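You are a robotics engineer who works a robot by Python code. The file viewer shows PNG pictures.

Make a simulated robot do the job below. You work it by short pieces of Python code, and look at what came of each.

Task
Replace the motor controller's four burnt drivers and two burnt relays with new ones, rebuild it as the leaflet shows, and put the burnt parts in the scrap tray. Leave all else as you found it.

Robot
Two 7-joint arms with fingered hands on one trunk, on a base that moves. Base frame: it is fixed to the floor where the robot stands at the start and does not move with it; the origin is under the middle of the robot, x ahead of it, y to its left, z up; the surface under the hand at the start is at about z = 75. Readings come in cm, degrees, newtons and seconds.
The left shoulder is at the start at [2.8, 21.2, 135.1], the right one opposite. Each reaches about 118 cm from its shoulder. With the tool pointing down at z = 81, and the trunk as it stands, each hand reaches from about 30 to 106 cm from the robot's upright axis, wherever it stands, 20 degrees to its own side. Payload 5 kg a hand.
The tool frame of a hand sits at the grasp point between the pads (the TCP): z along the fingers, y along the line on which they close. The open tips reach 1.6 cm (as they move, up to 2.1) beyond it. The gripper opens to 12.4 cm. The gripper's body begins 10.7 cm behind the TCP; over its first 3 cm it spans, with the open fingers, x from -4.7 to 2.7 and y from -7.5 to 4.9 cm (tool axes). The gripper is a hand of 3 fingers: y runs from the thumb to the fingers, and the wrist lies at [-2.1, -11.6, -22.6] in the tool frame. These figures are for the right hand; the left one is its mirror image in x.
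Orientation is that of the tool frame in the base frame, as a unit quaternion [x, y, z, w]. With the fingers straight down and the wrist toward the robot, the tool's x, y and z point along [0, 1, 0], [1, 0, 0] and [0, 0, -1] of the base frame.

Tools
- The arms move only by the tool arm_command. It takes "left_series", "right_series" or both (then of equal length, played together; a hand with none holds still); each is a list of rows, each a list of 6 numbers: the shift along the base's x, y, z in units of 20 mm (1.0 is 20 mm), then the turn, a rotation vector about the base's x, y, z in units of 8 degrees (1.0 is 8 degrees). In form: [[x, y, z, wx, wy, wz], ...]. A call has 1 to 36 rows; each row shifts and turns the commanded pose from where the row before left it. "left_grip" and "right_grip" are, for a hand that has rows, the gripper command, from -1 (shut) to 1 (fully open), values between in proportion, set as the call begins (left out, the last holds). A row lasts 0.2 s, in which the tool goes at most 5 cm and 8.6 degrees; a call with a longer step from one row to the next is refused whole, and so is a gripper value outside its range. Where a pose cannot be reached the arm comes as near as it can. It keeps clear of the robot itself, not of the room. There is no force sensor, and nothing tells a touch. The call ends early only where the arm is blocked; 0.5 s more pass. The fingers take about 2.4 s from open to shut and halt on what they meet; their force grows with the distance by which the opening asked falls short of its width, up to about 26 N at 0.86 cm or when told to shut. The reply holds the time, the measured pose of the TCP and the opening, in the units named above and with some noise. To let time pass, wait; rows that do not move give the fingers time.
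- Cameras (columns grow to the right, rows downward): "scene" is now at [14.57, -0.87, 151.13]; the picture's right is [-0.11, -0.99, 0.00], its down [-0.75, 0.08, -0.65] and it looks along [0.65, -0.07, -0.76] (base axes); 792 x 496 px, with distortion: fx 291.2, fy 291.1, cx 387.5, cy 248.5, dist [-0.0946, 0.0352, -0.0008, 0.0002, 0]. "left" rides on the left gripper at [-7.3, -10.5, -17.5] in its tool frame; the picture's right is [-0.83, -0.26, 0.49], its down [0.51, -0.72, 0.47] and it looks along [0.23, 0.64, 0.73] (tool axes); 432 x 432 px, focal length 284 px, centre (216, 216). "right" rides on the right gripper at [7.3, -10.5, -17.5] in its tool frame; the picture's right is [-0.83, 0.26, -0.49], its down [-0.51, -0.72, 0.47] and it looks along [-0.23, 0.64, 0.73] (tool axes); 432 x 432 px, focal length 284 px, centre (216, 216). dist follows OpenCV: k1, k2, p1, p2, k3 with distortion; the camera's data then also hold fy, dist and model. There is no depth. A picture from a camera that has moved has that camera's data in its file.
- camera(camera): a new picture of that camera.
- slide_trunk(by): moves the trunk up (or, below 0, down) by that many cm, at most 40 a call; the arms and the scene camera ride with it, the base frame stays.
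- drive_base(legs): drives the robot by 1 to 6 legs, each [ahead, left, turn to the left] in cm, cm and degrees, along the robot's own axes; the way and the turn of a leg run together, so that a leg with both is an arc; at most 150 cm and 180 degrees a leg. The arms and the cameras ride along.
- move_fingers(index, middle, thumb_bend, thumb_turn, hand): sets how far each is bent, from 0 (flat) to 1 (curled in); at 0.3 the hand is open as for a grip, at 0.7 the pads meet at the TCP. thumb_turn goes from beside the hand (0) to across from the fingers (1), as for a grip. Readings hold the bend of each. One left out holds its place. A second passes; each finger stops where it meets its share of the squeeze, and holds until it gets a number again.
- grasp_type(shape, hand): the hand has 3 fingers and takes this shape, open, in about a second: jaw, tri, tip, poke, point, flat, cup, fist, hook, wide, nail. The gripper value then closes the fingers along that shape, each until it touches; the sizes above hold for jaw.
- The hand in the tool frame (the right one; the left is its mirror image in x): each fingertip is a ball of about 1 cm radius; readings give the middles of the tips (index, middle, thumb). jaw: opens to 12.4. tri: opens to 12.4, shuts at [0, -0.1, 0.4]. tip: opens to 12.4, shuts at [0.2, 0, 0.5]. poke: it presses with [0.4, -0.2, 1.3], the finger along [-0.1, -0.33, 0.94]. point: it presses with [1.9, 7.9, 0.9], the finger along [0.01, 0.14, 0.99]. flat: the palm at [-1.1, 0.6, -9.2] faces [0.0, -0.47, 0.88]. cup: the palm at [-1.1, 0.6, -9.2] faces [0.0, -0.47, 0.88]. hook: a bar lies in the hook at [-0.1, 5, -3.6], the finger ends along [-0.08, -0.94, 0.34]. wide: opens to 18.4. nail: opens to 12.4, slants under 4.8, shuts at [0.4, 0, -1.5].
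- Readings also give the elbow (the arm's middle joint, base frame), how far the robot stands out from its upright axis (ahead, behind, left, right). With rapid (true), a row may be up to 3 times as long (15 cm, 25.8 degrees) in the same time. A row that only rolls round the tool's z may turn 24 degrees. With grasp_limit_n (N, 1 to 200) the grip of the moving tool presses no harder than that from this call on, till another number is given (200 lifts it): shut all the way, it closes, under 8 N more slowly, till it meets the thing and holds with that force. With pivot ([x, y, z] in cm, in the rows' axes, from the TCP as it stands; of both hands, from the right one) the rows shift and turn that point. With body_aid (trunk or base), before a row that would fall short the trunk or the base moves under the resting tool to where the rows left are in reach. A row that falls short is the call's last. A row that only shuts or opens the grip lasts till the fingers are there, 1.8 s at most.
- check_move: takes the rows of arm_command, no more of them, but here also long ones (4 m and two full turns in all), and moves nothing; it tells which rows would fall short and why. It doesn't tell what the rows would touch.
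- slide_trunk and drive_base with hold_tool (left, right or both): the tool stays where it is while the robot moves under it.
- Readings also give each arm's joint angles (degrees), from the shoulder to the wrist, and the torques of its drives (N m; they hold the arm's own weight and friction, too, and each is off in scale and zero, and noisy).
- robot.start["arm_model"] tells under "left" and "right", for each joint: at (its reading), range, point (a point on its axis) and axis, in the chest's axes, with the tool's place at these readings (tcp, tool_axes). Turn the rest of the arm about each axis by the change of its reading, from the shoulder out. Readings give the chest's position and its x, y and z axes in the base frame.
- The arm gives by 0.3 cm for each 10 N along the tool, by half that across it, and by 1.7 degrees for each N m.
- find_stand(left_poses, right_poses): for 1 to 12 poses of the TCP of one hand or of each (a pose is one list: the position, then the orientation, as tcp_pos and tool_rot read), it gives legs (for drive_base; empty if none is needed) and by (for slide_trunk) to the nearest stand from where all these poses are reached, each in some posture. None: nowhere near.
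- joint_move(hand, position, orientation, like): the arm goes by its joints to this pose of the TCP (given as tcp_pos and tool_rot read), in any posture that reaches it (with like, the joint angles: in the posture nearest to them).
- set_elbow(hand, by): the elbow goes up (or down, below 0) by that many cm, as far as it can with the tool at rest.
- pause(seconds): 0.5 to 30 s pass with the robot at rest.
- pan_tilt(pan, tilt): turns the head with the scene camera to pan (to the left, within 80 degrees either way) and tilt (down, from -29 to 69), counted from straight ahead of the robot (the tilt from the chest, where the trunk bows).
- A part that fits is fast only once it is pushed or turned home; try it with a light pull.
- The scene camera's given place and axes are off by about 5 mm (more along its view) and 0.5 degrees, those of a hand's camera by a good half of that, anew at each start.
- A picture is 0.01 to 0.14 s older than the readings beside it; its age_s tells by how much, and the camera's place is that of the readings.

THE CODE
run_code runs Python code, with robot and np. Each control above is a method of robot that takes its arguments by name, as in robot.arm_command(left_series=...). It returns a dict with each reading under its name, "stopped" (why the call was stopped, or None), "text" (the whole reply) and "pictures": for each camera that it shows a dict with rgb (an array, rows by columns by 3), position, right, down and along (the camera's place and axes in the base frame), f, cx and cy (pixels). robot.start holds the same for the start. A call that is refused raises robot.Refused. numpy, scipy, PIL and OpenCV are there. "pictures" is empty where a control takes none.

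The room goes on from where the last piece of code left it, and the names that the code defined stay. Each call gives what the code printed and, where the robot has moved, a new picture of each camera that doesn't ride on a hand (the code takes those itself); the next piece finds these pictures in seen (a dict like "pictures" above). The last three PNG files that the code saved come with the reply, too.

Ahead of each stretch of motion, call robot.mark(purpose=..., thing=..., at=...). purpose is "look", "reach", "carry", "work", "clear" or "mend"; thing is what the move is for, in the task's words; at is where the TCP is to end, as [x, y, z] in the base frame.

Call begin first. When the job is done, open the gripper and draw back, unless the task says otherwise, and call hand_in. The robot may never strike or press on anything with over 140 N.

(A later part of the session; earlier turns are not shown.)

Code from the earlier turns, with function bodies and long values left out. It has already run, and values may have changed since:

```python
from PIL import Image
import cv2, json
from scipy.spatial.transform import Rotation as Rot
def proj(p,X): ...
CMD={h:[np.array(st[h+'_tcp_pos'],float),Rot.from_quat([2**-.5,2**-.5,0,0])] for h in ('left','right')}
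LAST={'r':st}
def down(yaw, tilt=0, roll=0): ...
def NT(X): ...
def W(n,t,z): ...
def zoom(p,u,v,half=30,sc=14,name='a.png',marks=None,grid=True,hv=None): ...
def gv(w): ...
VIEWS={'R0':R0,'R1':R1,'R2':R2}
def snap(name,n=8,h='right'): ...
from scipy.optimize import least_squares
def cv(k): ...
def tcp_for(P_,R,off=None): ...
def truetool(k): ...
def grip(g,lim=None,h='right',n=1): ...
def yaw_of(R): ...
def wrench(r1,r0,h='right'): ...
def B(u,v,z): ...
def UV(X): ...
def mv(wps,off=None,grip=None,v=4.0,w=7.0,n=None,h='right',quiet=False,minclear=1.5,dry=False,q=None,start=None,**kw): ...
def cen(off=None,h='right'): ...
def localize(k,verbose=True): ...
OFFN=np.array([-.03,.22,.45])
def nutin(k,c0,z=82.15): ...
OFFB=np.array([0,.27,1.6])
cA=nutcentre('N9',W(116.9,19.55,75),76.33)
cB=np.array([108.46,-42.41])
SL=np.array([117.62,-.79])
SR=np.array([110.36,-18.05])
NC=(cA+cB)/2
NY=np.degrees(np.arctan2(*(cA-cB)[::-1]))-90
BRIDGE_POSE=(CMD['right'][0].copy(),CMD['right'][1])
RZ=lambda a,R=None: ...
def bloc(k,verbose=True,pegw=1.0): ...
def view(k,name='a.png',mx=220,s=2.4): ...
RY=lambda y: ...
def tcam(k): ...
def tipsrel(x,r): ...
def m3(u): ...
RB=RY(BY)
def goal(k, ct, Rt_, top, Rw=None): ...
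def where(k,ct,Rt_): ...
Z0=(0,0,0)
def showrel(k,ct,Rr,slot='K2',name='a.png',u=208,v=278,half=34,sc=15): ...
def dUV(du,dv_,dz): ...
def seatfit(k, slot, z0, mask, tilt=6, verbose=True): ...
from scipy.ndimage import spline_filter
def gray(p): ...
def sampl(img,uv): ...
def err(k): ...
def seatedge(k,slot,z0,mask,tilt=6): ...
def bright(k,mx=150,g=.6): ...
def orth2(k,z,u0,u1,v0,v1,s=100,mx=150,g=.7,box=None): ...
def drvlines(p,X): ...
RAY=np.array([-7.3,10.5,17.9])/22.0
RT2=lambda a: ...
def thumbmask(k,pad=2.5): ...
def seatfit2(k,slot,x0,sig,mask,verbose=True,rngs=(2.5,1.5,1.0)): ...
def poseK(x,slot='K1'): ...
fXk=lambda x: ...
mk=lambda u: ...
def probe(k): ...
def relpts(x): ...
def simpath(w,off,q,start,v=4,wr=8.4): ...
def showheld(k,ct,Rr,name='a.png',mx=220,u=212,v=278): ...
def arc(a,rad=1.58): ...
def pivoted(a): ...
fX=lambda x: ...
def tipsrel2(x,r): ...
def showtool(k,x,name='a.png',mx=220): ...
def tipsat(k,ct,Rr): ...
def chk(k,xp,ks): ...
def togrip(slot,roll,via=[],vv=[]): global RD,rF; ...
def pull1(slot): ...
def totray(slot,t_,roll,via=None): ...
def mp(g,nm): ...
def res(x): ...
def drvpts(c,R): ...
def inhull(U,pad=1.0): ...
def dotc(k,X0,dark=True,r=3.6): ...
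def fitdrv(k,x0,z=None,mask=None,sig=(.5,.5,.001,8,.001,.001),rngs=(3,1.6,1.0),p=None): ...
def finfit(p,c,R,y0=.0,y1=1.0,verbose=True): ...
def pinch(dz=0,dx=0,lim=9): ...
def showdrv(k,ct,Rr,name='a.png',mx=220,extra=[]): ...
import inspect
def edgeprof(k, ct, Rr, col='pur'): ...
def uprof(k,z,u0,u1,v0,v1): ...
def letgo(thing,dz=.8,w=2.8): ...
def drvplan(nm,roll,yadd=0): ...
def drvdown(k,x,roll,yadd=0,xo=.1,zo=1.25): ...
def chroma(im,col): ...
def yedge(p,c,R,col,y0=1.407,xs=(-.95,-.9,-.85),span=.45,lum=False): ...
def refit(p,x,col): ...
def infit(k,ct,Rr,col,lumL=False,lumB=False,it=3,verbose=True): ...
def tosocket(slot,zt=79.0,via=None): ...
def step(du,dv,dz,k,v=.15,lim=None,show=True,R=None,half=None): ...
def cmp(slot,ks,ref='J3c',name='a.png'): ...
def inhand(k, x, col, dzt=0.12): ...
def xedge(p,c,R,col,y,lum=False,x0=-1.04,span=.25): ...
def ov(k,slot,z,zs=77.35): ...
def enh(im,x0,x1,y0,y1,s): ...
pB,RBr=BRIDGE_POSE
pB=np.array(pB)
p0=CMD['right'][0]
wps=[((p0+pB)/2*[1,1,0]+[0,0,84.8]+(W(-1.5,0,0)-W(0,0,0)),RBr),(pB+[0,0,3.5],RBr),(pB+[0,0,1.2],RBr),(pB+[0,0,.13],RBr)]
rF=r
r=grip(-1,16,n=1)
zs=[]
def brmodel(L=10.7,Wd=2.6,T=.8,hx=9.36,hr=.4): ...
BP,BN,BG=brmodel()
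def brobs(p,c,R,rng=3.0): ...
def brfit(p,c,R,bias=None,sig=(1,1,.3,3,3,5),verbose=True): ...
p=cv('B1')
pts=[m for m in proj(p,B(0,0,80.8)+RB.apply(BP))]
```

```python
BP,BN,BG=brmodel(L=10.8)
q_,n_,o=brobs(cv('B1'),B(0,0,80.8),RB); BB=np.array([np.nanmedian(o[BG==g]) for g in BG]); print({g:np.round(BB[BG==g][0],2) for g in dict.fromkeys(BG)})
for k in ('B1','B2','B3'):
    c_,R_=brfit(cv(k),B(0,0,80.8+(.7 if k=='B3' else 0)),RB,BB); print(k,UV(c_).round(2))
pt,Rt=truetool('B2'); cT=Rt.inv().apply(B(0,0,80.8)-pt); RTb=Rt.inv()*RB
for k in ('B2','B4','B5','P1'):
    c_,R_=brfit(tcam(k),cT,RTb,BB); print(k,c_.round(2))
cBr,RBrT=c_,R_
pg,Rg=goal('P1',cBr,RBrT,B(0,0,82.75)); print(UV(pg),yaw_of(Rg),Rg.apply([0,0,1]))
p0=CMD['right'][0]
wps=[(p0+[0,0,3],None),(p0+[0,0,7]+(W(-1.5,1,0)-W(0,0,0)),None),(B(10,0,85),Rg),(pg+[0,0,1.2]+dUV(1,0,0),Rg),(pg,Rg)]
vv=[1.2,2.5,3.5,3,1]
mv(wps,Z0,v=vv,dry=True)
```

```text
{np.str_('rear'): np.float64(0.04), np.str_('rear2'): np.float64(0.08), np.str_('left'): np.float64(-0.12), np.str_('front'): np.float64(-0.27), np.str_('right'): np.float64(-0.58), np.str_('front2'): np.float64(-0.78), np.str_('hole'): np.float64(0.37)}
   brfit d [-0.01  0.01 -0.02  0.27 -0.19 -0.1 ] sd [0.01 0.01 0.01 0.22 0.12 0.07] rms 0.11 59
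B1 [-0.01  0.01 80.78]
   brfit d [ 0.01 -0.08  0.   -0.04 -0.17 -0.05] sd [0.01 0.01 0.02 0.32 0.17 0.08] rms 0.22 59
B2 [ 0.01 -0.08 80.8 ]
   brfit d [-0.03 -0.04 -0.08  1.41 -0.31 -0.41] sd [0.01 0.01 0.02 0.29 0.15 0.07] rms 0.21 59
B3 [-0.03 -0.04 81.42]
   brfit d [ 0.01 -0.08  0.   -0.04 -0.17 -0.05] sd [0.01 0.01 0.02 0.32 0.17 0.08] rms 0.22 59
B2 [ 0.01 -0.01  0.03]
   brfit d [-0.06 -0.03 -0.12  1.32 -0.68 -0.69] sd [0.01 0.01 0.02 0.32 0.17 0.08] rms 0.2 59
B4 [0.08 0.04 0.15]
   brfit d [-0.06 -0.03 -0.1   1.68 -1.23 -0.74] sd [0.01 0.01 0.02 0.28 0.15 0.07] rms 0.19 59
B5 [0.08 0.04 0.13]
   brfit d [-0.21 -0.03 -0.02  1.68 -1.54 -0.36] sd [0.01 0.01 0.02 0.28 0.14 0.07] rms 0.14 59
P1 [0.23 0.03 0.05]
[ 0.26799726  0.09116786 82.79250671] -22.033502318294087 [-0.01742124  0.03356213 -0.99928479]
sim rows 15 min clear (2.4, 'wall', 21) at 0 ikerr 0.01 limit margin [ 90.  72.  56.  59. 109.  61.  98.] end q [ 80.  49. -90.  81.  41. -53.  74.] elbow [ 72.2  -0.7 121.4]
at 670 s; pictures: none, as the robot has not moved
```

```python
pt,Rt=truetool('P1'); RTl=Rt.inv()*RY(yaw_of(Rt)+.35)
cBr,RBrT=brfit(tcam('P1'),np.array([.2,0,0]),RTl,BB,sig=(1,1,.05,.01,.01,5)); print(cBr)
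q_,n_,o=brobs(tcam('P1'),cBr,RBrT); print({str(g):np.round(np.nanmedian((o-BB)[BG==g]),2) for g in dict.fromkeys(BG)})
pg,Rg=goal('P1',cBr,RBrT,B(0,0,82.8)); pg=pg+dUV(.03,.03,0); print(UV(pg),yaw_of(Rg),Rg.apply([0,0,1]))
wps=[(p0+[0,0,3],None),(p0+[0,0,7]+(W(-1.5,1,0)-W(0,0,0)),None),(B(10,0,85),Rg),(pg+[0,0,1.2]+dUV(1,0,0),Rg),(pg,Rg)]
robot.mark(purpose='carry',thing='the fan bridge onto its two studs',at=(pg-[0,0,2]).round(1).tolist())
r=mv(wps,Z0,v=vv); rF=r
snap('P2',12); bloc('P2')
c_,R_=brfit(cv('P2'),B(0,0,82.8),RB,BB); print(UV(c_).round(2),'holes',UV(c_+R_.apply([-9.36,0,-.8])).round(2),UV(c_+R_.apply([9.36,0,-.8])).round(2))
view('P2','a.png')
```

```text
brfit d [ 0.05 -0.04  0.09 -0.   -0.01  0.25] sd [0.   0.   0.01 0.01 0.02 0.03] rms 0.33 59
[ 0.14770146 -0.03762447 -0.0931655 ]
{'rear': np.float64(-0.36), 'rear2': np.float64(0.09), 'left': np.float64(-0.04), 'front': np.float64(-0.15), 'right': np.float64(0.09), 'front2': np.float64(0.09), 'hole': np.float64(-0.54)}
[ 0.21193324  0.18813946 82.7015735 ] -22.68129961140417 [ 0.00006825  0.00009751 -0.99999999]
sim rows 15 min clear (2.4, 'wall', 21) at 0 ikerr 0.01 limit margin [ 90.  72.  56.  58. 109.  60.  96.] end q [ 79.  49. -90.  81.  38. -55.  76.] elbow [ 72.2  -0.4 121.1]
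right t 673.5 tcp [114.0, -9.58, 82.84] err [-0.08  0.11  0.14] [-0.1  0.1 -0.6] w 4.64 elbow [66.96, -27.59, 121.24] q [80.0, 48.8, -90.6, 81.5, 38.2, -55.3, 76.9]
   tips [1.26, 3.21, 0.5] [0.02, -3.5, 0.27] tq [35.09, 8.89, 19.83, 1.4, -1.02, 0.02, 0.38]
P2 labels 6 rms px 0.08 tcp uv [ 0.25  0.07 82.83] true-cmd uvz [ 0.03 -0.12  0.13] rot [ 0.    0.29 -0.49]
   brfit d [-0.03  0.02  0.03  0.97 -1.63 -0.9 ] sd [0.01 0.01 0.02 0.34 0.19 0.09] rms 0.22 59
[-0.03  0.02 82.83] holes [-9.37  0.18 81.76] [ 9.34 -0.12 82.29]
at 673 s; pictures: scene, a.png
```

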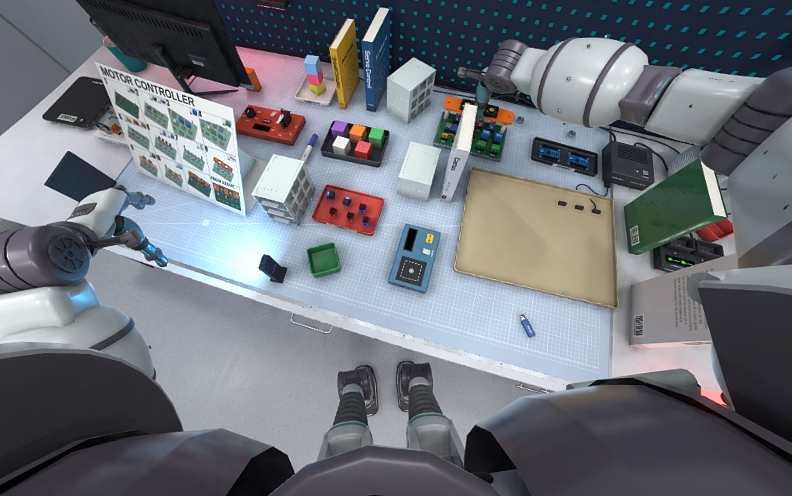

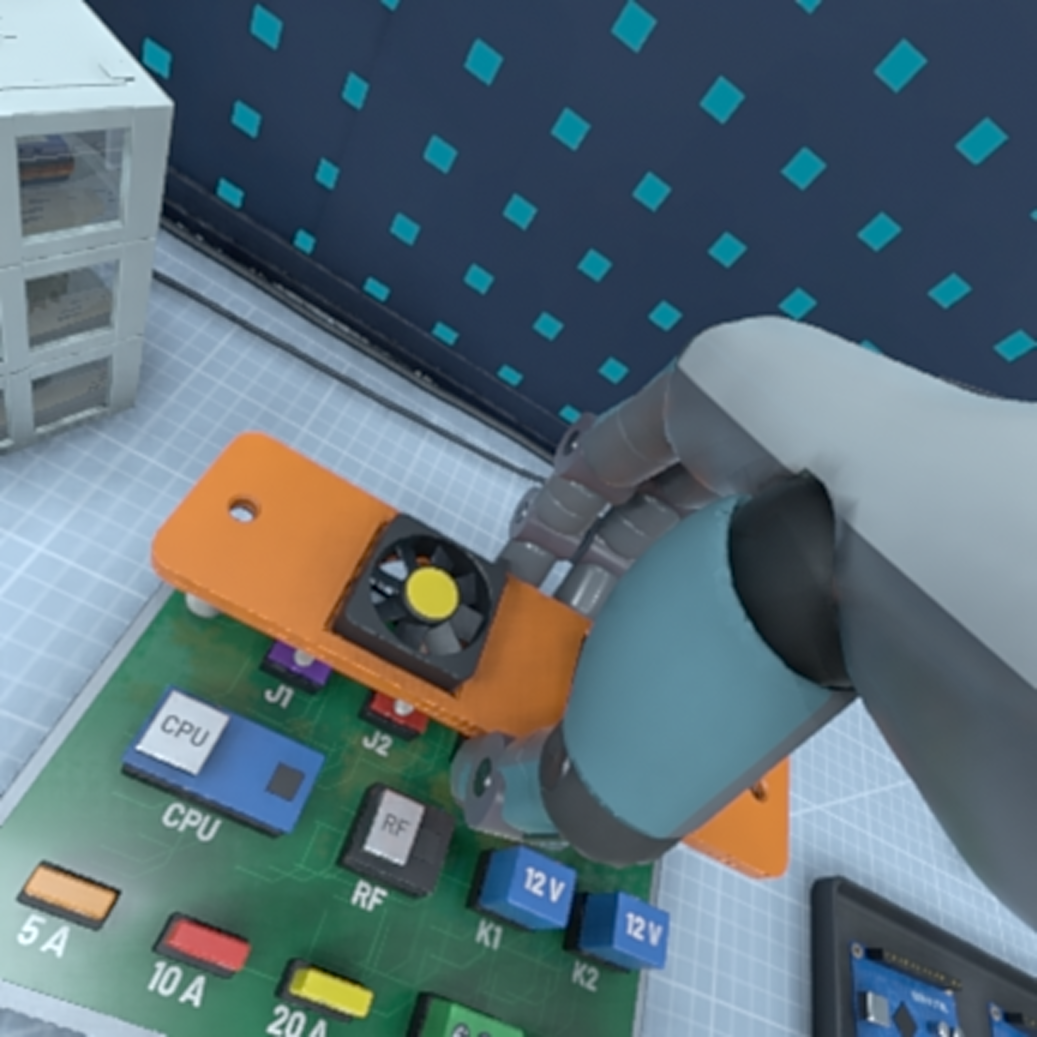

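```python
def holes(c_,R_): return UV(c_+R_.apply([-9.36,0,-.8])).round(2),UV(c_+R_.apply([9.36,0,-.8])).round(2)
for sg in ((1,1,.3,3,3,5),(1,1,.3,.01,.01,5),(1,1,.3,3,.01,5)):
    c_,R_=brfit(cv('P2'),B(0,0,82.8),RB,BB,sig=sg); q_,n_,o=brobs(cv('P2'),c_,R_)
    print(holes(c_,R_),{str(g):float(np.round(np.nanmedian((o-BB)[BG==g]),2)) for g in dict.fromkeys(BG)})
def hubc(k):
    im=VIEWS[k]['rgbf']; y=np.clip((np.minimum(im[...,0],im[...,1])-im[...,2]),0,None)[225:270,160:205]; y=y/np.percentile(y,90); w=np.clip((y-.45)/.3,0,1)
    g=(im[...,1]/im[...,0].clip(1))[225:270,160:205]; w*=g>.72
    V_,U_=np.mgrid[225:270,160:205]; return np.array([(w*U_).sum(),(w*V_).sum()])/w.sum(),np.sqrt(w.sum()/np.pi)
for k in ('B1','B2','B3','B4','B5','P1','P2'): print(k,hubc(k),VIEWS[k]['rgbf'][200:204,120:130].mean((0,1)).round())
zs=[]
for k in ('B1','P1','P2'):
    zs.append(np.vstack([zoom(VIEWS[k],105,212,18,12,None),zoom(VIEWS[k],318,328,18,12,None)]))
Image.fromarray(np.hstack(zs)).save('a.png')
```

```text
brfit d [-0.03  0.02  0.03  0.97 -1.63 -0.9 ] sd [0.01 0.01 0.02 0.34 0.19 0.09] rms 0.22 59
(array([-9.37,  0.18, 81.76]), array([ 9.34, -0.12, 82.29])) {'rear': 0.04, 'rear2': -0.11, 'left': 0.03, 'front': -0.11, 'right': 0.04, 'front2': 0.02, 'hole': -0.07}
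   brfit d [ 0.07 -0.07  0.2  -0.   -0.01 -0.14] sd [0.   0.   0.01 0.01 0.02 0.03] rms 0.44 59
(array([-9.29, -0.05, 82.2 ]), array([ 9.43, -0.1 , 82.2 ])) {'rear': -0.64, 'rear2': -0.17, 'left': -0.01, 'front': -0.36, 'right': 0.11, 'front2': 0.04, 'hole': -0.2}
   brfit d [ 0.06 -0.07  0.19 -1.61 -0.   -0.19] sd [0.   0.   0.01 0.16 0.01 0.03] rms 0.36 59
(array([-9.3 , -0.06, 82.19]), array([ 9.42, -0.12, 82.19])) {'rear': -0.08, 'rear2': 0.41, 'left': -0.05, 'front': -0.16, 'right': 0.08, 'front2': 0.05, 'hole': -0.35}
B1 (array([183.22955018, 246.12818242]), np.float32(9.909516)) [162.  86.  32.]
B2 (array([182.56705616, 248.05350923]), np.float32(9.946498)) [168.  90.  33.]
B3 (array([182.69157763, 248.23549104]), np.float32(9.974591)) [168.  89.  33.]
B4 (array([182.49983985, 248.11162893]), np.float32(9.96751)) [168.  88.  31.]
B5 (array([182.524903 , 248.0741396]), np.float32(9.968882)) [169.  89.  31.]
P1 (array([181.1303237 , 247.10953301]), np.float32(10.0085)) [169.  89.  31.]
P2 (array([179.60877826, 246.60480259]), np.float32(10.049805)) [174.  92.  35.]
zoom origin 87 194 scale 12
zoom origin 300 310 scale 12
zoom origin 87 194 scale 12
zoom origin 300 310 scale 12
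zoom origin 87 194 scale 12
zoom origin 300 310 scale 12
at 673 s; pictures: a.png
```

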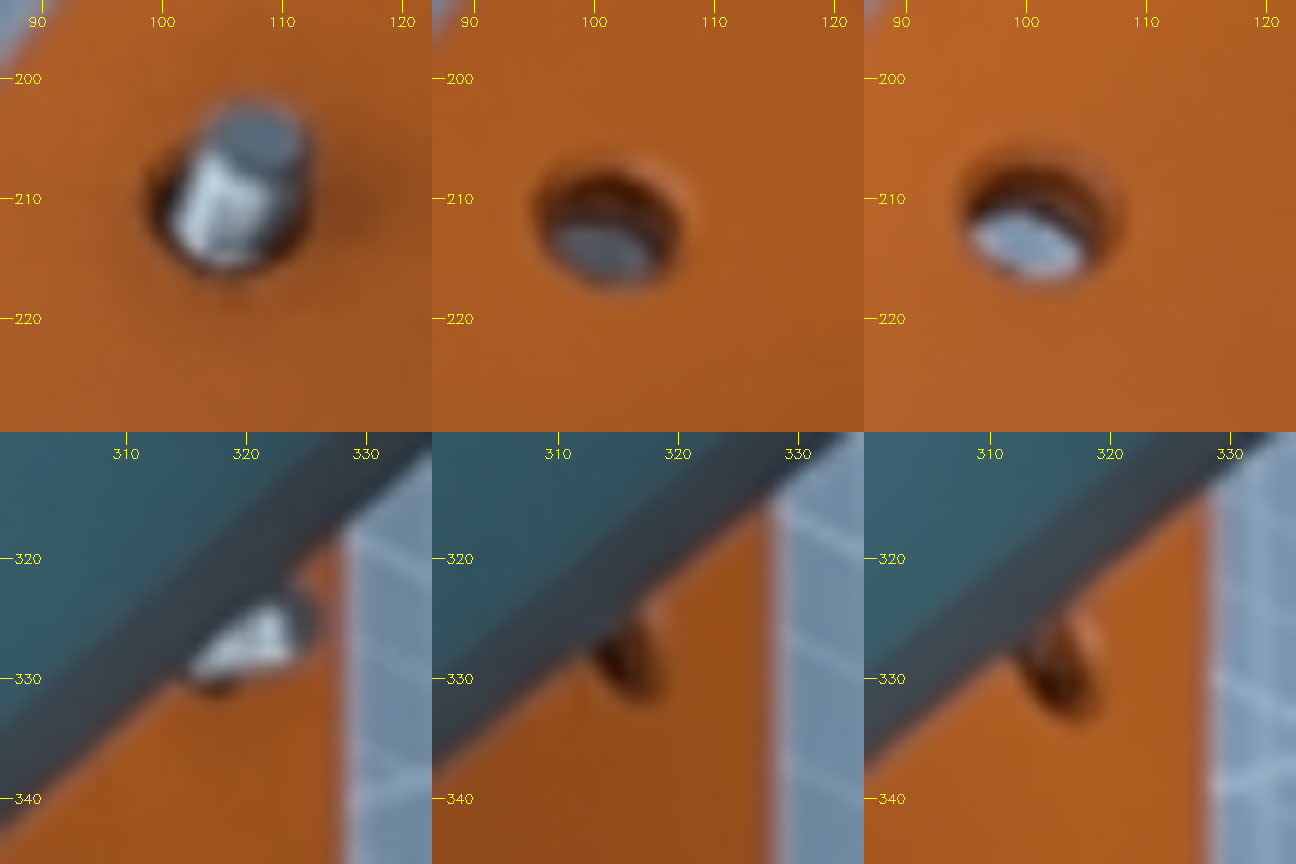

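```python
p0=CMD['right'][0]; R1=RZ(.45,CMD['right'][1]); d=dUV(-.04,.04,0)
r=mv([(p0+d+[0,0,-.2],R1),(p0+d+[0,0,-1.25],R1)],Z0,v=[.15,.3],quiet=True)
snap('P3',12); bloc('P3'); print(wrench(r,rF)[0])
for sg in ((1,1,.3,3,3,5),(1,1,.3,3,.01,5)):
    c_,R_=brfit(cv('P3'),B(0,0,81.7),RB,BB,sig=sg); print(holes(c_,R_))
zs=[]
for k in ('B3','P2','P3'):
    zs.append(np.vstack([zoom(VIEWS[k],105,212,18,12,None),zoom(VIEWS[k],318,328,18,12,None)]))
Image.fromarray(np.hstack(zs)).save('a.png')
```

```text
P3 labels 6 rms px 0.08 tcp uv [ 0.17  0.08 81.52] true-cmd uvz [-0.   -0.14  0.07] rot [-0.09  0.26 -0.46]
[-2.95 -0.75  1.44  0.29 -0.41  0.27]
   brfit d [-0.04  0.02 -0.17  0.76 -0.99  0.09] sd [0.01 0.01 0.02 0.28 0.14 0.07] rms 0.29 59
(array([-9.38,  0.02, 80.57]), array([ 9.34,  0.05, 80.9 ]))
   brfit d [ 0.02 -0.03 -0.06 -0.89 -0.    0.53] sd [0.   0.   0.01 0.15 0.01 0.02] rms 0.35 59
(array([-9.34, -0.13, 80.84]), array([ 9.38,  0.04, 80.84]))
zoom origin 87 194 scale 12
zoom origin 300 310 scale 12
zoom origin 87 194 scale 12
zoom origin 300 310 scale 12
zoom origin 87 194 scale 12
zoom origin 300 310 scale 12
at 675 s; pictures: scene, a.png
```

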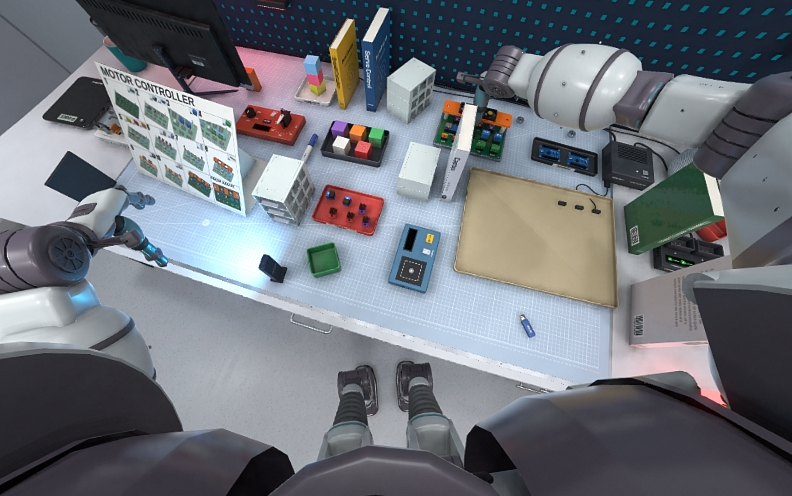

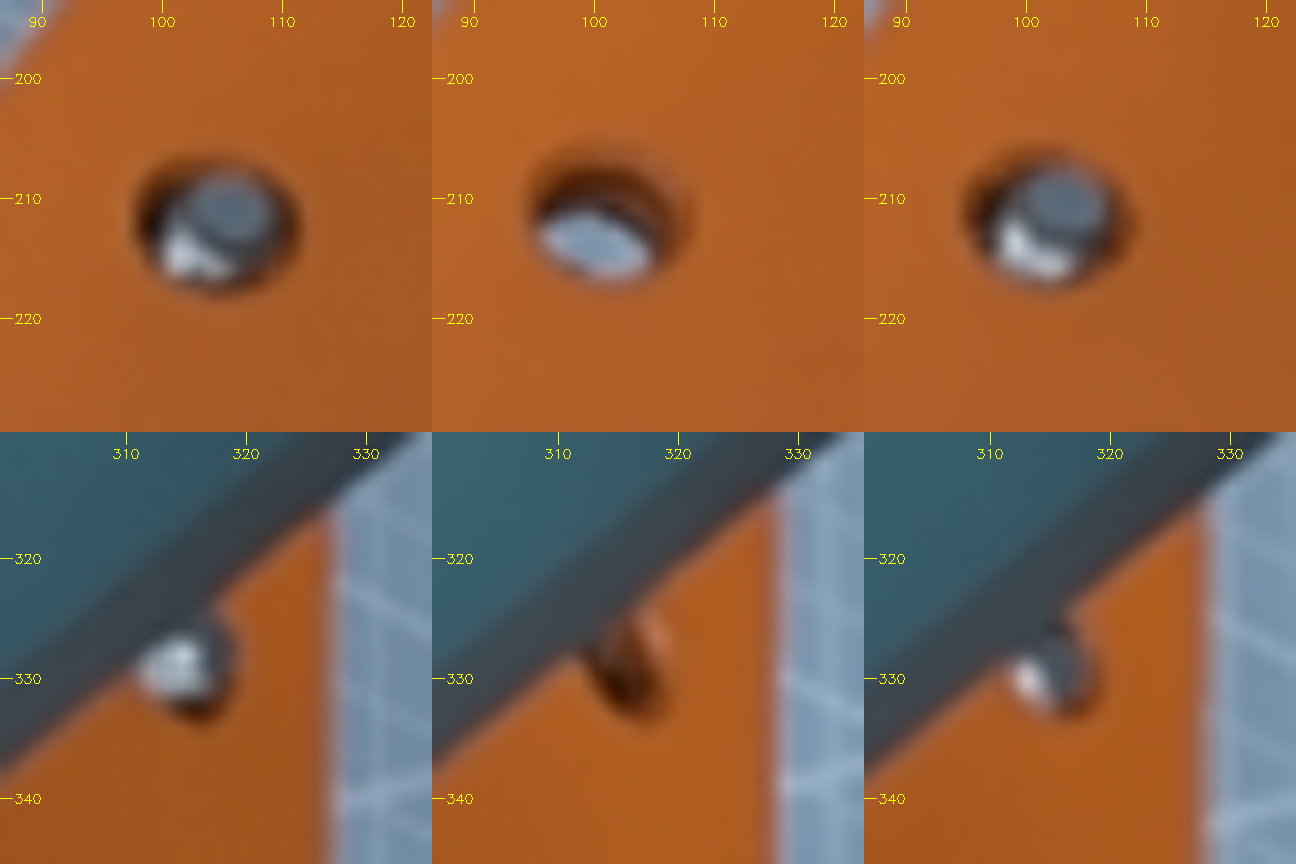

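```python
p0=CMD['right'][0]
r=mv([(p0+[0,0,-.98],None)],Z0,v=.3,quiet=True)
snap('P4',12); bloc('P4'); print(wrench(r,rF)[0])
for sg in ((1,1,.3,3,3,5),(1,1,.3,3,.01,5)):
    c_,R_=brfit(cv('P4'),B(0,0,80.8),RB,BB,sig=sg); print(holes(c_,R_))
zs=[]
for k in ('B1','B2','P4'):
    zs.append(np.vstack([zoom(VIEWS[k],105,212,18,12,None),zoom(VIEWS[k],318,328,18,12,None)]))
Image.fromarray(np.hstack(zs)).save('a.png')
```

```text
sim rows 5 min clear (1.3, 'book', 0) at 4 ikerr 0.0 limit margin [ 91.  71.  56.  64. 126.  62.  96.] end q [ 78.  48. -91.  79.  37. -53.  76.] elbow [ 72.2   0.3 120.3]
Traceback (most recent call last):
  File "code344", line 2, in <module>
    r=mv([(p0+[0,0,-.98],None)],Z0,v=.3,quiet=True)
  File "code40", line 36, in mv
    if c_<minclear or m_<2 or e_>.3: simrows(h,rows); raise RuntimeError('path not safe')
                                                      ^^^^^^^^^^^^^^^^^^^^^^^^^^^^^^^^^^^
RuntimeError: path not safe
at 675 s; pictures: none, as the robot has not moved
```

```python
r=mv([(p0+[0,0,-.98],None)],Z0,v=.3,quiet=True,minclear=1.1)
snap('P4',12); bloc('P4'); print(wrench(r,rF)[0])
for sg in ((1,1,.3,3,3,5),(1,1,.3,3,.01,5)):
    c_,R_=brfit(cv('P4'),B(0,0,80.8),RB,BB,sig=sg); print(holes(c_,R_))
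zs=[]
for k in ('B1','B2','P4'):
    zs.append(np.vstack([zoom(VIEWS[k],105,212,18,12,None),zoom(VIEWS[k],318,328,18,12,None)]))
Image.fromarray(np.hstack(zs)).save('a.png')
```

```text
P4 labels 6 rms px 0.08 tcp uv [ 0.18  0.11 80.72] true-cmd uvz [ 0.   -0.12  0.25] rot [-0.01  0.25 -0.49]
[-6.3  -1.11  0.17  0.62 -0.92  0.38]
   brfit d [-0.    0.02 -0.03  0.23 -0.27 -0.  ] sd [0.01 0.01 0.02 0.29 0.15 0.07] rms 0.18 59
(array([-9.36,  0.03, 79.93]), array([ 9.36,  0.03, 80.01]))
   brfit d [ 0.01  0.01 -0.   -0.19 -0.    0.12] sd [0.   0.   0.01 0.14 0.01 0.02] rms 0.2 59
(array([-9.35, -0.01, 80.  ]), array([ 9.37,  0.03, 80.  ]))
zoom origin 87 194 scale 12
zoom origin 300 310 scale 12
zoom origin 87 194 scale 12
zoom origin 300 310 scale 12
zoom origin 87 194 scale 12
zoom origin 300 310 scale 12
at 676 s; pictures: scene, a.png
```

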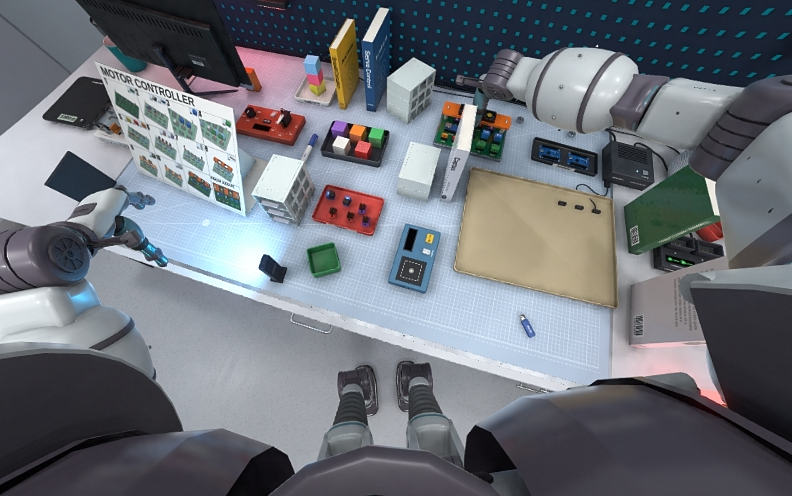

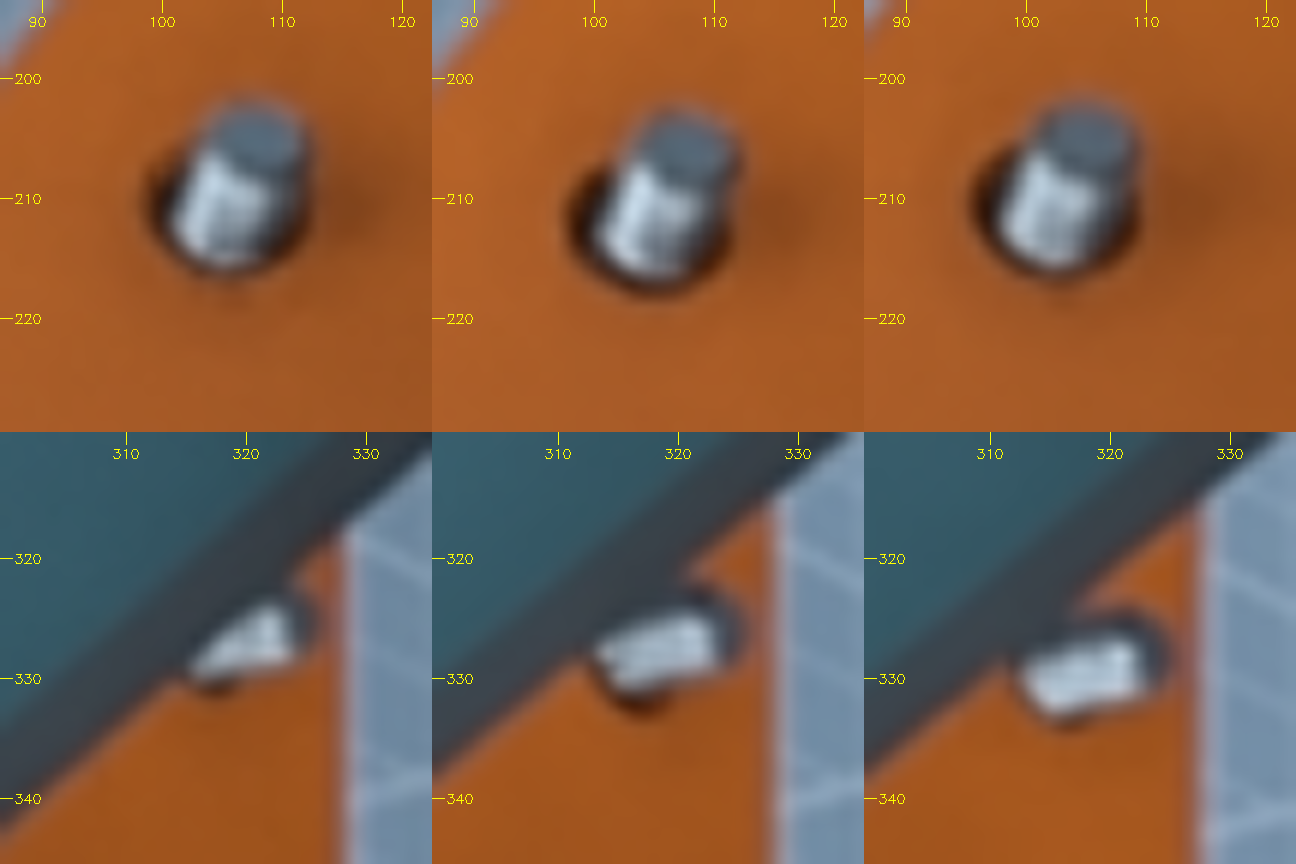

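```python
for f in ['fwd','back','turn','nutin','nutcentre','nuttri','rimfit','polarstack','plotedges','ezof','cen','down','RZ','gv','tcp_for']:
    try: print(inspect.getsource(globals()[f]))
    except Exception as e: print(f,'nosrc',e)
print(OFFN,OFFB,cA,cB,NC,NY)
ks=list(VIEWS); i0=ks.index('B0')
for k in ks[:i0]:
    V=VIEWS[k]
    if 'cmd' in V and 'r' in V:
        try: print(k,V['r']['t'],(V['cmd'][0]+V['cmd'][1].apply(OFFN)).round(2),round(yaw_of(V['cmd'][1])),V['r']['right_grip_width'],V['r']['right_fingertips'])
        except Exception as e: pass
```

```text
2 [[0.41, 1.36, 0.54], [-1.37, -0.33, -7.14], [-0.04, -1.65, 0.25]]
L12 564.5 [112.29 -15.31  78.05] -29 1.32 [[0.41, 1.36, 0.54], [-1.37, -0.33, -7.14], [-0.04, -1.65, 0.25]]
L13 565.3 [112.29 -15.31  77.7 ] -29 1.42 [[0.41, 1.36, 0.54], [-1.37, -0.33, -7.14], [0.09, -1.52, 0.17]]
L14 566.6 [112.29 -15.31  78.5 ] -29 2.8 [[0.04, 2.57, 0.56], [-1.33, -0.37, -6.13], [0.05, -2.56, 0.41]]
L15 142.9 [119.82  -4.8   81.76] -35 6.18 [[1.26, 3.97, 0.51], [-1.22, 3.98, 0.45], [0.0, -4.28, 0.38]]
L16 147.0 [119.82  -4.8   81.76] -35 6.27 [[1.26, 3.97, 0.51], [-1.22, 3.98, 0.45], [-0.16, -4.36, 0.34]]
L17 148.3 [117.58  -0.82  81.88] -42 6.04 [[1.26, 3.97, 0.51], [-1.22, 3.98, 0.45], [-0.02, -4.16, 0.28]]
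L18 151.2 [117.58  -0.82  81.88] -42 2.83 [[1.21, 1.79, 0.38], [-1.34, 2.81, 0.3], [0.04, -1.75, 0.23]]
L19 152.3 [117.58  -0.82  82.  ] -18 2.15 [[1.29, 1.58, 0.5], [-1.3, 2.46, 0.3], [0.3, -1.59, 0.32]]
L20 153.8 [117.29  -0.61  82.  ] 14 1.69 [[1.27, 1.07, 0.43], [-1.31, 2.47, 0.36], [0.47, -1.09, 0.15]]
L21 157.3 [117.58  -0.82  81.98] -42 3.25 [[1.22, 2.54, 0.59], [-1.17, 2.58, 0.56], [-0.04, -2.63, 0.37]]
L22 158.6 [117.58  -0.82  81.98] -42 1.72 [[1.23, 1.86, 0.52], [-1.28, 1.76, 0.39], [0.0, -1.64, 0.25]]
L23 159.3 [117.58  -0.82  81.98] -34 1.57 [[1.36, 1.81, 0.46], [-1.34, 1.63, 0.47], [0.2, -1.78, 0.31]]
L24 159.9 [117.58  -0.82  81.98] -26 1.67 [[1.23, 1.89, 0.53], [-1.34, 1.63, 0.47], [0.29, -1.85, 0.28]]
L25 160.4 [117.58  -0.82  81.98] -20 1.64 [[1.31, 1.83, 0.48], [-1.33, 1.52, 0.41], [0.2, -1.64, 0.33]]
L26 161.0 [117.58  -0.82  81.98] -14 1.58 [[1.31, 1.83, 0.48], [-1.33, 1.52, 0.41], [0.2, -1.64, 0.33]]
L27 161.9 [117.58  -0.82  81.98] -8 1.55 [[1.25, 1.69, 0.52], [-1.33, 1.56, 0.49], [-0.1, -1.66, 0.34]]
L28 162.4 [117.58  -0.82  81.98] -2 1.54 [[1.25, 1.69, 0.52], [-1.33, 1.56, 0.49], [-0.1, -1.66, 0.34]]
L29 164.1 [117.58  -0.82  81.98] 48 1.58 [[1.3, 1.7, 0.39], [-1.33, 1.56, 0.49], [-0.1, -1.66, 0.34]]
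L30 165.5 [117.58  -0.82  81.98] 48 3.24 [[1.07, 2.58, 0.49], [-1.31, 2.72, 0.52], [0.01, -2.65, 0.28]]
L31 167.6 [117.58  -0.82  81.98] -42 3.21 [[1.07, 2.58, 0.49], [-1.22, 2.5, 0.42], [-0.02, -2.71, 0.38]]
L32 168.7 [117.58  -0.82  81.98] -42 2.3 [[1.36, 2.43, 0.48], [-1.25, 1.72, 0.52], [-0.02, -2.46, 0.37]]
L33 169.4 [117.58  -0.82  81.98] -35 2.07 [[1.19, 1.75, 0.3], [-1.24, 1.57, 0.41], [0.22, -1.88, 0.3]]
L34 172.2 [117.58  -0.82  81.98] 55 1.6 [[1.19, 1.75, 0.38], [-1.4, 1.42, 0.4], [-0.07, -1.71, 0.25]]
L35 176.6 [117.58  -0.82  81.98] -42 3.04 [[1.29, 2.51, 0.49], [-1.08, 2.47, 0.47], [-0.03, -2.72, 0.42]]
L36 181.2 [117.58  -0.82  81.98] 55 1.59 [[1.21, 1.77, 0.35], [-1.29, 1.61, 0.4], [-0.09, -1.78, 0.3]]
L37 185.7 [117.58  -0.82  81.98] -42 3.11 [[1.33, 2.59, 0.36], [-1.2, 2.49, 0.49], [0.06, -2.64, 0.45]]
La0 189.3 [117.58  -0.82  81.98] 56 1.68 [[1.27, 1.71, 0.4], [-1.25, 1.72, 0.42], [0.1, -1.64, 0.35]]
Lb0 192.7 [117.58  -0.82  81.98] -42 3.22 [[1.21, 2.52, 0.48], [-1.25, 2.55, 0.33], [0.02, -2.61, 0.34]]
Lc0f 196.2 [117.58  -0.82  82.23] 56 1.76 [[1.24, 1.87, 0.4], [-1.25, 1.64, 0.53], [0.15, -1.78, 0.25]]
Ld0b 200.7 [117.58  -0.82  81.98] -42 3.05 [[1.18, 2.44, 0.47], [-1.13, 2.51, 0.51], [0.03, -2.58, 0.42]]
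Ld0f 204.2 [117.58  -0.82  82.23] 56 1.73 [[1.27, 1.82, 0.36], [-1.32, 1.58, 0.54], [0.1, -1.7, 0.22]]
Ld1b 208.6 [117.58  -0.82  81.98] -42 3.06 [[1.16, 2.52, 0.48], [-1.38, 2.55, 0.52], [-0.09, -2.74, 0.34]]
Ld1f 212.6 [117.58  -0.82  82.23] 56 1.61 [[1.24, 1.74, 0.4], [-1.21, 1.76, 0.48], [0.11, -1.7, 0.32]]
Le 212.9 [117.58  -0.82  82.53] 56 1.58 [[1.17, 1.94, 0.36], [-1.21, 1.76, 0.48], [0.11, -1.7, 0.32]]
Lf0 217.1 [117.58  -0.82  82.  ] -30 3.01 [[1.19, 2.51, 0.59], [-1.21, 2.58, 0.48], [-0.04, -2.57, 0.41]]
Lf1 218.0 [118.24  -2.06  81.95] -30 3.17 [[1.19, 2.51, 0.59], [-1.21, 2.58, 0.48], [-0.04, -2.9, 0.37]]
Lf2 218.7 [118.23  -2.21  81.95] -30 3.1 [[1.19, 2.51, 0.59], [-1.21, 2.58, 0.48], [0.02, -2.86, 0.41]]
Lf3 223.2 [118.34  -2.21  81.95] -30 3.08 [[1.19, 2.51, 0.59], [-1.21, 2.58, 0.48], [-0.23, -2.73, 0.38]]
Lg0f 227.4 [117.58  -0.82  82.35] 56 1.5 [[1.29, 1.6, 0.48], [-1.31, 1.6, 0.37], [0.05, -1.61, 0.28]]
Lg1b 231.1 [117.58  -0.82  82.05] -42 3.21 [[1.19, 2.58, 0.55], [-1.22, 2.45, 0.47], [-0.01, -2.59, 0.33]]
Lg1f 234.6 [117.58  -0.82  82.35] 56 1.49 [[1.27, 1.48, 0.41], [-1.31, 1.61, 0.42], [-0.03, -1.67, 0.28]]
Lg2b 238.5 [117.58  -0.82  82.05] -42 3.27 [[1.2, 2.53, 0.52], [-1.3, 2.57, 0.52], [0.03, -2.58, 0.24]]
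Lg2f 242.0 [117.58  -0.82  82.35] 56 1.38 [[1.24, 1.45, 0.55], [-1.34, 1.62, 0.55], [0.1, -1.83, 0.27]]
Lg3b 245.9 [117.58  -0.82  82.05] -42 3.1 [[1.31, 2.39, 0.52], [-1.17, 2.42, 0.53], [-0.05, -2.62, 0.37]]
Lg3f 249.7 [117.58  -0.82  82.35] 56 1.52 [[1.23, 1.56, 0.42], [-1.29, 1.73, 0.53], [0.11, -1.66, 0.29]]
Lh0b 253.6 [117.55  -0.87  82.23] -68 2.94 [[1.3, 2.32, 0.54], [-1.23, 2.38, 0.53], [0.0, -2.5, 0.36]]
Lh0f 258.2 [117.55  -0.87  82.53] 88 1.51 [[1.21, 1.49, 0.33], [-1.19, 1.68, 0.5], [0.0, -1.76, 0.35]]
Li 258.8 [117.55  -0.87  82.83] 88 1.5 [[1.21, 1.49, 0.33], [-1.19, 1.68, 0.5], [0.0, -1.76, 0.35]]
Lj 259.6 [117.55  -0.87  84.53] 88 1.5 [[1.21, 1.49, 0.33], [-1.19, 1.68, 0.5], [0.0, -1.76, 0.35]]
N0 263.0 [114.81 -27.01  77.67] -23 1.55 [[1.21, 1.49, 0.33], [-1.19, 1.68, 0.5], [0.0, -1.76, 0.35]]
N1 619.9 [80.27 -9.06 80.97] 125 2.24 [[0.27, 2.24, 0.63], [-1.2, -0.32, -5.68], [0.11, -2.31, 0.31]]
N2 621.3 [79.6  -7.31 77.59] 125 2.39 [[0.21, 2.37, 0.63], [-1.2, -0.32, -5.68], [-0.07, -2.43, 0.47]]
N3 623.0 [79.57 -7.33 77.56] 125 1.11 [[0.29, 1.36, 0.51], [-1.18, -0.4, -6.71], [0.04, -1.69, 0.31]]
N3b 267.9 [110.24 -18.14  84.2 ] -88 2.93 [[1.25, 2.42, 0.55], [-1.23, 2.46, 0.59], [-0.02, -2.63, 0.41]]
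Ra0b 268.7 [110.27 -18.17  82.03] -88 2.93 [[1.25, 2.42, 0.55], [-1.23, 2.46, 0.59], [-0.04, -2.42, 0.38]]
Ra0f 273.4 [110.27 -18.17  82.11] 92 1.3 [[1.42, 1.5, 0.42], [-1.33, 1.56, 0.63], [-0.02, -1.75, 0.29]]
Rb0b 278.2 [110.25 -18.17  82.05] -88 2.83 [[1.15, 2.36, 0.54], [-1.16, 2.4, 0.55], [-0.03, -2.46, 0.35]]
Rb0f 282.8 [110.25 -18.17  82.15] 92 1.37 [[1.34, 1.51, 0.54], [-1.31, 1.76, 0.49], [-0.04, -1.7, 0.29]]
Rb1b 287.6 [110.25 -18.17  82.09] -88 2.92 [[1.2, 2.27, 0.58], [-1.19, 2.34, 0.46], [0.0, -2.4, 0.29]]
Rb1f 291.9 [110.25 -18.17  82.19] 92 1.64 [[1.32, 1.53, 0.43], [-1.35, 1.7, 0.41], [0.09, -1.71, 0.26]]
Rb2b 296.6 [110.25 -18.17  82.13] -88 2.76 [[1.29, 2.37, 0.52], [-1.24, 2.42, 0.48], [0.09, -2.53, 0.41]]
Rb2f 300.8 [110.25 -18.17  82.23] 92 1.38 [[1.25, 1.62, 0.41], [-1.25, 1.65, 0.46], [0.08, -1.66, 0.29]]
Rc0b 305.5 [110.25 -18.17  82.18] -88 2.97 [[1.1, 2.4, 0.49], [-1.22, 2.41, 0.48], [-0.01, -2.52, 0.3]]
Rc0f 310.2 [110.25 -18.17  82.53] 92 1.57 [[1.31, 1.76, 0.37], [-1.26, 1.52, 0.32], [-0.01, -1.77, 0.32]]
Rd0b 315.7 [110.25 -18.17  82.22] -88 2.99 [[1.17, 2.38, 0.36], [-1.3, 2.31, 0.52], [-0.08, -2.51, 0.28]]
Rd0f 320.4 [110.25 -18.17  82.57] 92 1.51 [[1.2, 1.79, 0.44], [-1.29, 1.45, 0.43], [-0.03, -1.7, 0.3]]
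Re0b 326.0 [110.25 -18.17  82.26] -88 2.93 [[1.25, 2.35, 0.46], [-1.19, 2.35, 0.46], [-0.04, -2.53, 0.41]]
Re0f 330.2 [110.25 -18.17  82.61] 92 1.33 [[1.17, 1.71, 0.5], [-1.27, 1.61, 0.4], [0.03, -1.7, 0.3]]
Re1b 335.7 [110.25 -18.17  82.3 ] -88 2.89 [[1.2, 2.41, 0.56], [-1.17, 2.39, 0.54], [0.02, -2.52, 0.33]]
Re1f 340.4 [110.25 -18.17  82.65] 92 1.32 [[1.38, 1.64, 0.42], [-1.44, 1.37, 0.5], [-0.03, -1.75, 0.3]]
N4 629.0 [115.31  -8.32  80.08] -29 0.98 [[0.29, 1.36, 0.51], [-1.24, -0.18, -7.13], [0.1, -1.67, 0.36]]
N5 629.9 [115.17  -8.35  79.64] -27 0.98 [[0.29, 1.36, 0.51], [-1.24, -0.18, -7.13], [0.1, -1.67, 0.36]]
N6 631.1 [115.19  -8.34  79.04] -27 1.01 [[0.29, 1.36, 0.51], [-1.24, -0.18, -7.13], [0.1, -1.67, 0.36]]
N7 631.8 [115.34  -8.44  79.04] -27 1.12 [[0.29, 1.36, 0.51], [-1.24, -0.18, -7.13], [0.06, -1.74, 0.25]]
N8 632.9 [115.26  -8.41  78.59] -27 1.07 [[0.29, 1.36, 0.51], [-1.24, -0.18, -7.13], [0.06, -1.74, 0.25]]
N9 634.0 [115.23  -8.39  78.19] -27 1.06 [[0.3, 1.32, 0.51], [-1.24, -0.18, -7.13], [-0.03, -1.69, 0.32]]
at 676 s; pictures: none, as the robot has not moved
```

```python
for k,V in sorted(((k,V) for k,V in VIEWS.items() if 'r' in V and 'cmd' in V and 't' in V['r'] and (255<V['r']['t']<269 or 338<V['r']['t']<400)),key=lambda a:a[1]['r']['t']):
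    print(k,V['r']['t'],(V['cmd'][0]+V['cmd'][1].apply(OFFN)).round(2),round(yaw_of(V['cmd'][1])),V['r']['right_grip_width'],V['r']['right_fingertips'])
```

```text
Lh0f 258.2 [117.55  -0.87  82.53] 88 1.51 [[1.21, 1.49, 0.33], [-1.19, 1.68, 0.5], [0.0, -1.76, 0.35]]
Li 258.8 [117.55  -0.87  82.83] 88 1.5 [[1.21, 1.49, 0.33], [-1.19, 1.68, 0.5], [0.0, -1.76, 0.35]]
Lj 259.6 [117.55  -0.87  84.53] 88 1.5 [[1.21, 1.49, 0.33], [-1.19, 1.68, 0.5], [0.0, -1.76, 0.35]]
N0 263.0 [114.81 -27.01  77.67] -23 1.55 [[1.21, 1.49, 0.33], [-1.19, 1.68, 0.5], [0.0, -1.76, 0.35]]
N3b 267.9 [110.24 -18.14  84.2 ] -88 2.93 [[1.25, 2.42, 0.55], [-1.23, 2.46, 0.59], [-0.02, -2.63, 0.41]]
Ra0b 268.7 [110.27 -18.17  82.03] -88 2.93 [[1.25, 2.42, 0.55], [-1.23, 2.46, 0.59], [-0.04, -2.42, 0.38]]
Re1f 340.4 [110.25 -18.17  82.65] 92 1.32 [[1.38, 1.64, 0.42], [-1.44, 1.37, 0.5], [-0.03, -1.75, 0.3]]
B0 354.8 [114.13  -9.63  83.25] -23 6.85 [[1.2, 4.49, 0.46], [-1.33, 4.44, 0.56], [-0.01, -4.56, 0.38]]
B1 355.6 [114.13  -9.63  80.42] -23 6.85 [[1.2, 4.49, 0.46], [-1.33, 4.44, 0.56], [-0.01, -4.56, 0.38]]
B2 357.1 [114.13  -9.63  80.42] -23 4.8 [[1.18, 3.35, 0.39], [-1.21, 3.24, 0.53], [-0.01, -3.44, 0.26]]
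B3 357.9 [114.13  -9.63  81.12] -23 4.76 [[1.18, 3.35, 0.39], [-1.21, 3.24, 0.53], [-0.01, -3.44, 0.26]]
B4 361.4 [112.22 -34.59  77.65] -23 4.75 [[1.18, 3.35, 0.39], [-1.21, 3.24, 0.53], [-0.01, -3.44, 0.26]]
B5 362.4 [112.22 -34.59  76.5 ] -23 4.76 [[1.18, 3.35, 0.39], [-1.23, 3.3, 0.48], [-0.01, -3.44, 0.26]]
B6 363.7 [112.22 -34.59  76.5 ] -23 6.68 [[1.15, 4.46, 0.53], [-1.19, 4.41, 0.59], [-0.03, -4.56, 0.41]]
B7 365.0 [112.22 -34.59  80.  ] -23 6.68 [[1.15, 4.46, 0.53], [-1.19, 4.41, 0.59], [-0.03, -4.56, 0.41]]
D0 367.8 [106.59 -15.98  85.44] -23 11.78 [[0.04, 7.03, 0.33], [-1.21, -0.37, -5.43], [-0.1, -7.11, 0.31]]
D1 370.4 [108.19 -11.6   81.54] -23 2.91 [[0.12, 1.93, 0.39], [-1.24, -0.44, -5.82], [0.01, -2.28, 0.24]]
D2 371.6 [108.3  -11.64  78.49] -23 2.8 [[0.16, 2.33, 0.49], [-1.27, -0.5, -5.73], [0.02, -2.44, 0.3]]
D3 373.1 [108.3  -11.64  78.49] -23 1.37 [[0.66, 1.46, 0.52], [-1.31, -0.43, -6.34], [0.23, -1.48, 0.31]]
D4 374.0 [108.3  -11.64  79.09] -23 1.16 [[0.8, 1.32, 0.51], [-1.36, -0.33, -7.11], [-0.11, -1.62, 0.32]]
D5 375.1 [108.19 -11.76  79.09] -33 1.05 [[0.4, 1.57, 0.46], [-1.36, -0.33, -7.11], [-0.11, -1.62, 0.32]]
D6 376.4 [108.19 -11.76  81.69] -33 1.26 [[0.19, 1.64, 0.45], [-1.36, -0.33, -7.11], [0.51, -1.64, 0.39]]
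D7 380.7 [89.31 37.98 80.44] -13 1.38 [[0.19, 1.64, 0.45], [-1.36, -0.33, -7.11], [-0.07, -1.59, 0.32]]
D8 381.9 [91.05 37.48 77.49] -13 1.38 [[0.19, 1.64, 0.45], [-1.36, -0.33, -7.11], [-0.07, -1.59, 0.32]]
D9 383.6 [91.05 37.48 77.49] -13 3.27 [[0.12, 2.62, 0.57], [-1.24, -0.39, -5.9], [-0.02, -2.7, 0.45]]
E0 392.4 [106.53 -15.05  82.17] 67 3.14 [[1.25, 2.42, 0.43], [-1.18, 2.46, 0.5], [-0.03, -2.76, 0.26]]
E1 393.6 [106.83 -14.87  78.59] 67 3.14 [[1.25, 2.42, 0.43], [-1.18, 2.46, 0.5], [-0.03, -2.76, 0.26]]
E2 393.6 [106.83 -14.87  78.59] 67 3.14 [[1.25, 2.42, 0.43], [-1.18, 2.46, 0.5], [-0.03, -2.76, 0.26]]
E3 394.9 [106.83 -14.87  78.59] 67 1.54 [[1.26, 1.41, 0.48], [-1.3, 1.32, 0.27], [-0.04, -2.27, 0.3]]
E4 396.0 [106.83 -14.87  79.09] 67 1.1 [[1.36, 0.82, 0.43], [-1.24, 1.41, 0.54], [0.13, -2.06, 0.39]]
E5 397.2 [106.83 -14.87  79.24] 67 1.06 [[1.36, 0.82, 0.43], [-1.24, 1.41, 0.54], [-0.03, -2.01, 0.35]]
E6 398.4 [106.83 -14.87  79.84] 67 1.08 [[1.25, 0.93, 0.52], [-1.3, 1.45, 0.53], [-0.03, -2.01, 0.35]]
at 676 s; pictures: none, as the robot has not moved
```

```python
robot.mark(purpose='clear',thing='the fan bridge',at=(CMD['right'][0]+[0,0,.2]).round(1).tolist())
r=robot.arm_command(right_series=[[0,0,.05,0,0,0]]*2+[[0]*6]*2,right_grip=gv(6.6),grasp_limit_n=26); LAST['r']=r; CMD['right'][0]=CMD['right'][0]+[0,0,.2]; print(r['right_grip_width'])
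snap('P5',8); bloc('P5'); c_,R_=brfit(cv('P5'),B(0,0,80.8),RB,BB); print(holes(c_,R_))
Rn=down(NY); c=cen(OFFN); Pn=np.r_[cA,76.13]; Ph=Pn-2.8*Rn.apply(RAY)*[.5,.5,1]/.81
robot.mark(purpose='reach',thing='the left nut',at=tcp_for(Pn,Rn,OFFN).round(1).tolist())
wps=[(c+[0,0,3.6],None),(B(10,1,84.8),Rn),(Ph+[0,0,3],Rn),(Ph,Rn)]
mv(wps,OFFN,v=[2,3.5,3.5,2],dry=True); print(NT(Ph))
```

```text
6.36
P5 labels 6 rms px 0.08 tcp uv [ 0.17  0.09 80.72] true-cmd uvz [-0.   -0.14  0.04] rot [-0.01  0.25 -0.43]
   brfit d [-0.   -0.   -0.02  0.32 -0.18  0.13] sd [0.01 0.01 0.02 0.28 0.15 0.07] rms 0.2 59
(array([-9.36, -0.02, 79.95]), array([ 9.36,  0.02, 80.  ]))
sim rows 10 min clear (2.3, 'book', 0) at 0 ikerr 0.01 limit margin [ 89.  71.  56.  59. 116.  60.  96.] end q [ 78.  53. -91.  67.  47. -40.  63.] elbow [ 70.8  -3.3 121.3]
[116.1  20.1  78.9]
at 678 s; pictures: scene
```

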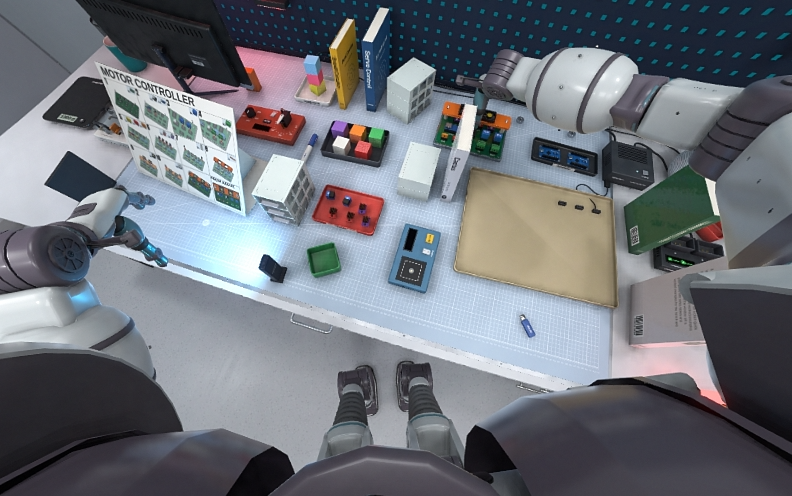

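```python
Ph=W(116.0,19.7,79.6)
wps=[(c+[0,0,3.6],None),(B(10,1,84.8),Rn),(Ph+[0,0,3],Rn),(Ph,Rn)]
r=mv(wps,OFFN,v=[2,3.5,3.5,2]); rF=r
snap('P6',12); localize('P6'); cn=nutin('P6',cA,76.33)
p=cv('P6'); uv=np.ravel(proj(p,np.r_[cn,76.33][None])); an=np.radians(np.arange(0,361,10))
circ=lambda c,z,r_: np.c_[c[0]+r_*np.cos(an),c[1]+r_*np.sin(an),0*an+z]
zoom(p,uv[0],uv[1],34,14,'a.png',marks=[proj(p,circ(cn,76.33,1.22)),proj(p,circ(cn,76.33,.36))]); view('P6','b.png')
```

```text
sim rows 10 min clear (2.3, 'book', 0) at 0 ikerr 0.01 limit margin [ 89.  71.  56.  59. 116.  60.  96.] end q [ 78.  53. -91.  68.  47. -41.  62.] elbow [ 70.6  -3.9 121.7]
right t 680.2 tcp [114.52, -25.54, 80.13] err [-0.09  0.13  0.08] [ 0.3  0.  -0.4] w 6.54 elbow [63.9, -30.4, 122.07] q [78.2, 53.5, -90.7, 68.2, 47.1, -41.2, 63.4]
   tips [1.29, 4.3, 0.51] [-0.07, -4.4, 0.35] tq [32.41, 14.2, 17.31, 0.05, -0.47, 0.13, 0.33]
P6 pegs 15 rms 0.18 dv [-0.03  0.06 -0.22  0.    0.12 -0.01] true [114.47 -25.57  80.02] true-cmd [-0.14  0.11 -0.03] [ 0.31  0.18 -0.55]
P6 nut [115.58 -26.28] in tool [-0.21  1.32  3.68] true-cmd [-0.14  0.11 -0.03]
zoom origin 172 244 scale 14
at 680 s; pictures: scene, a.png, b.png
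```

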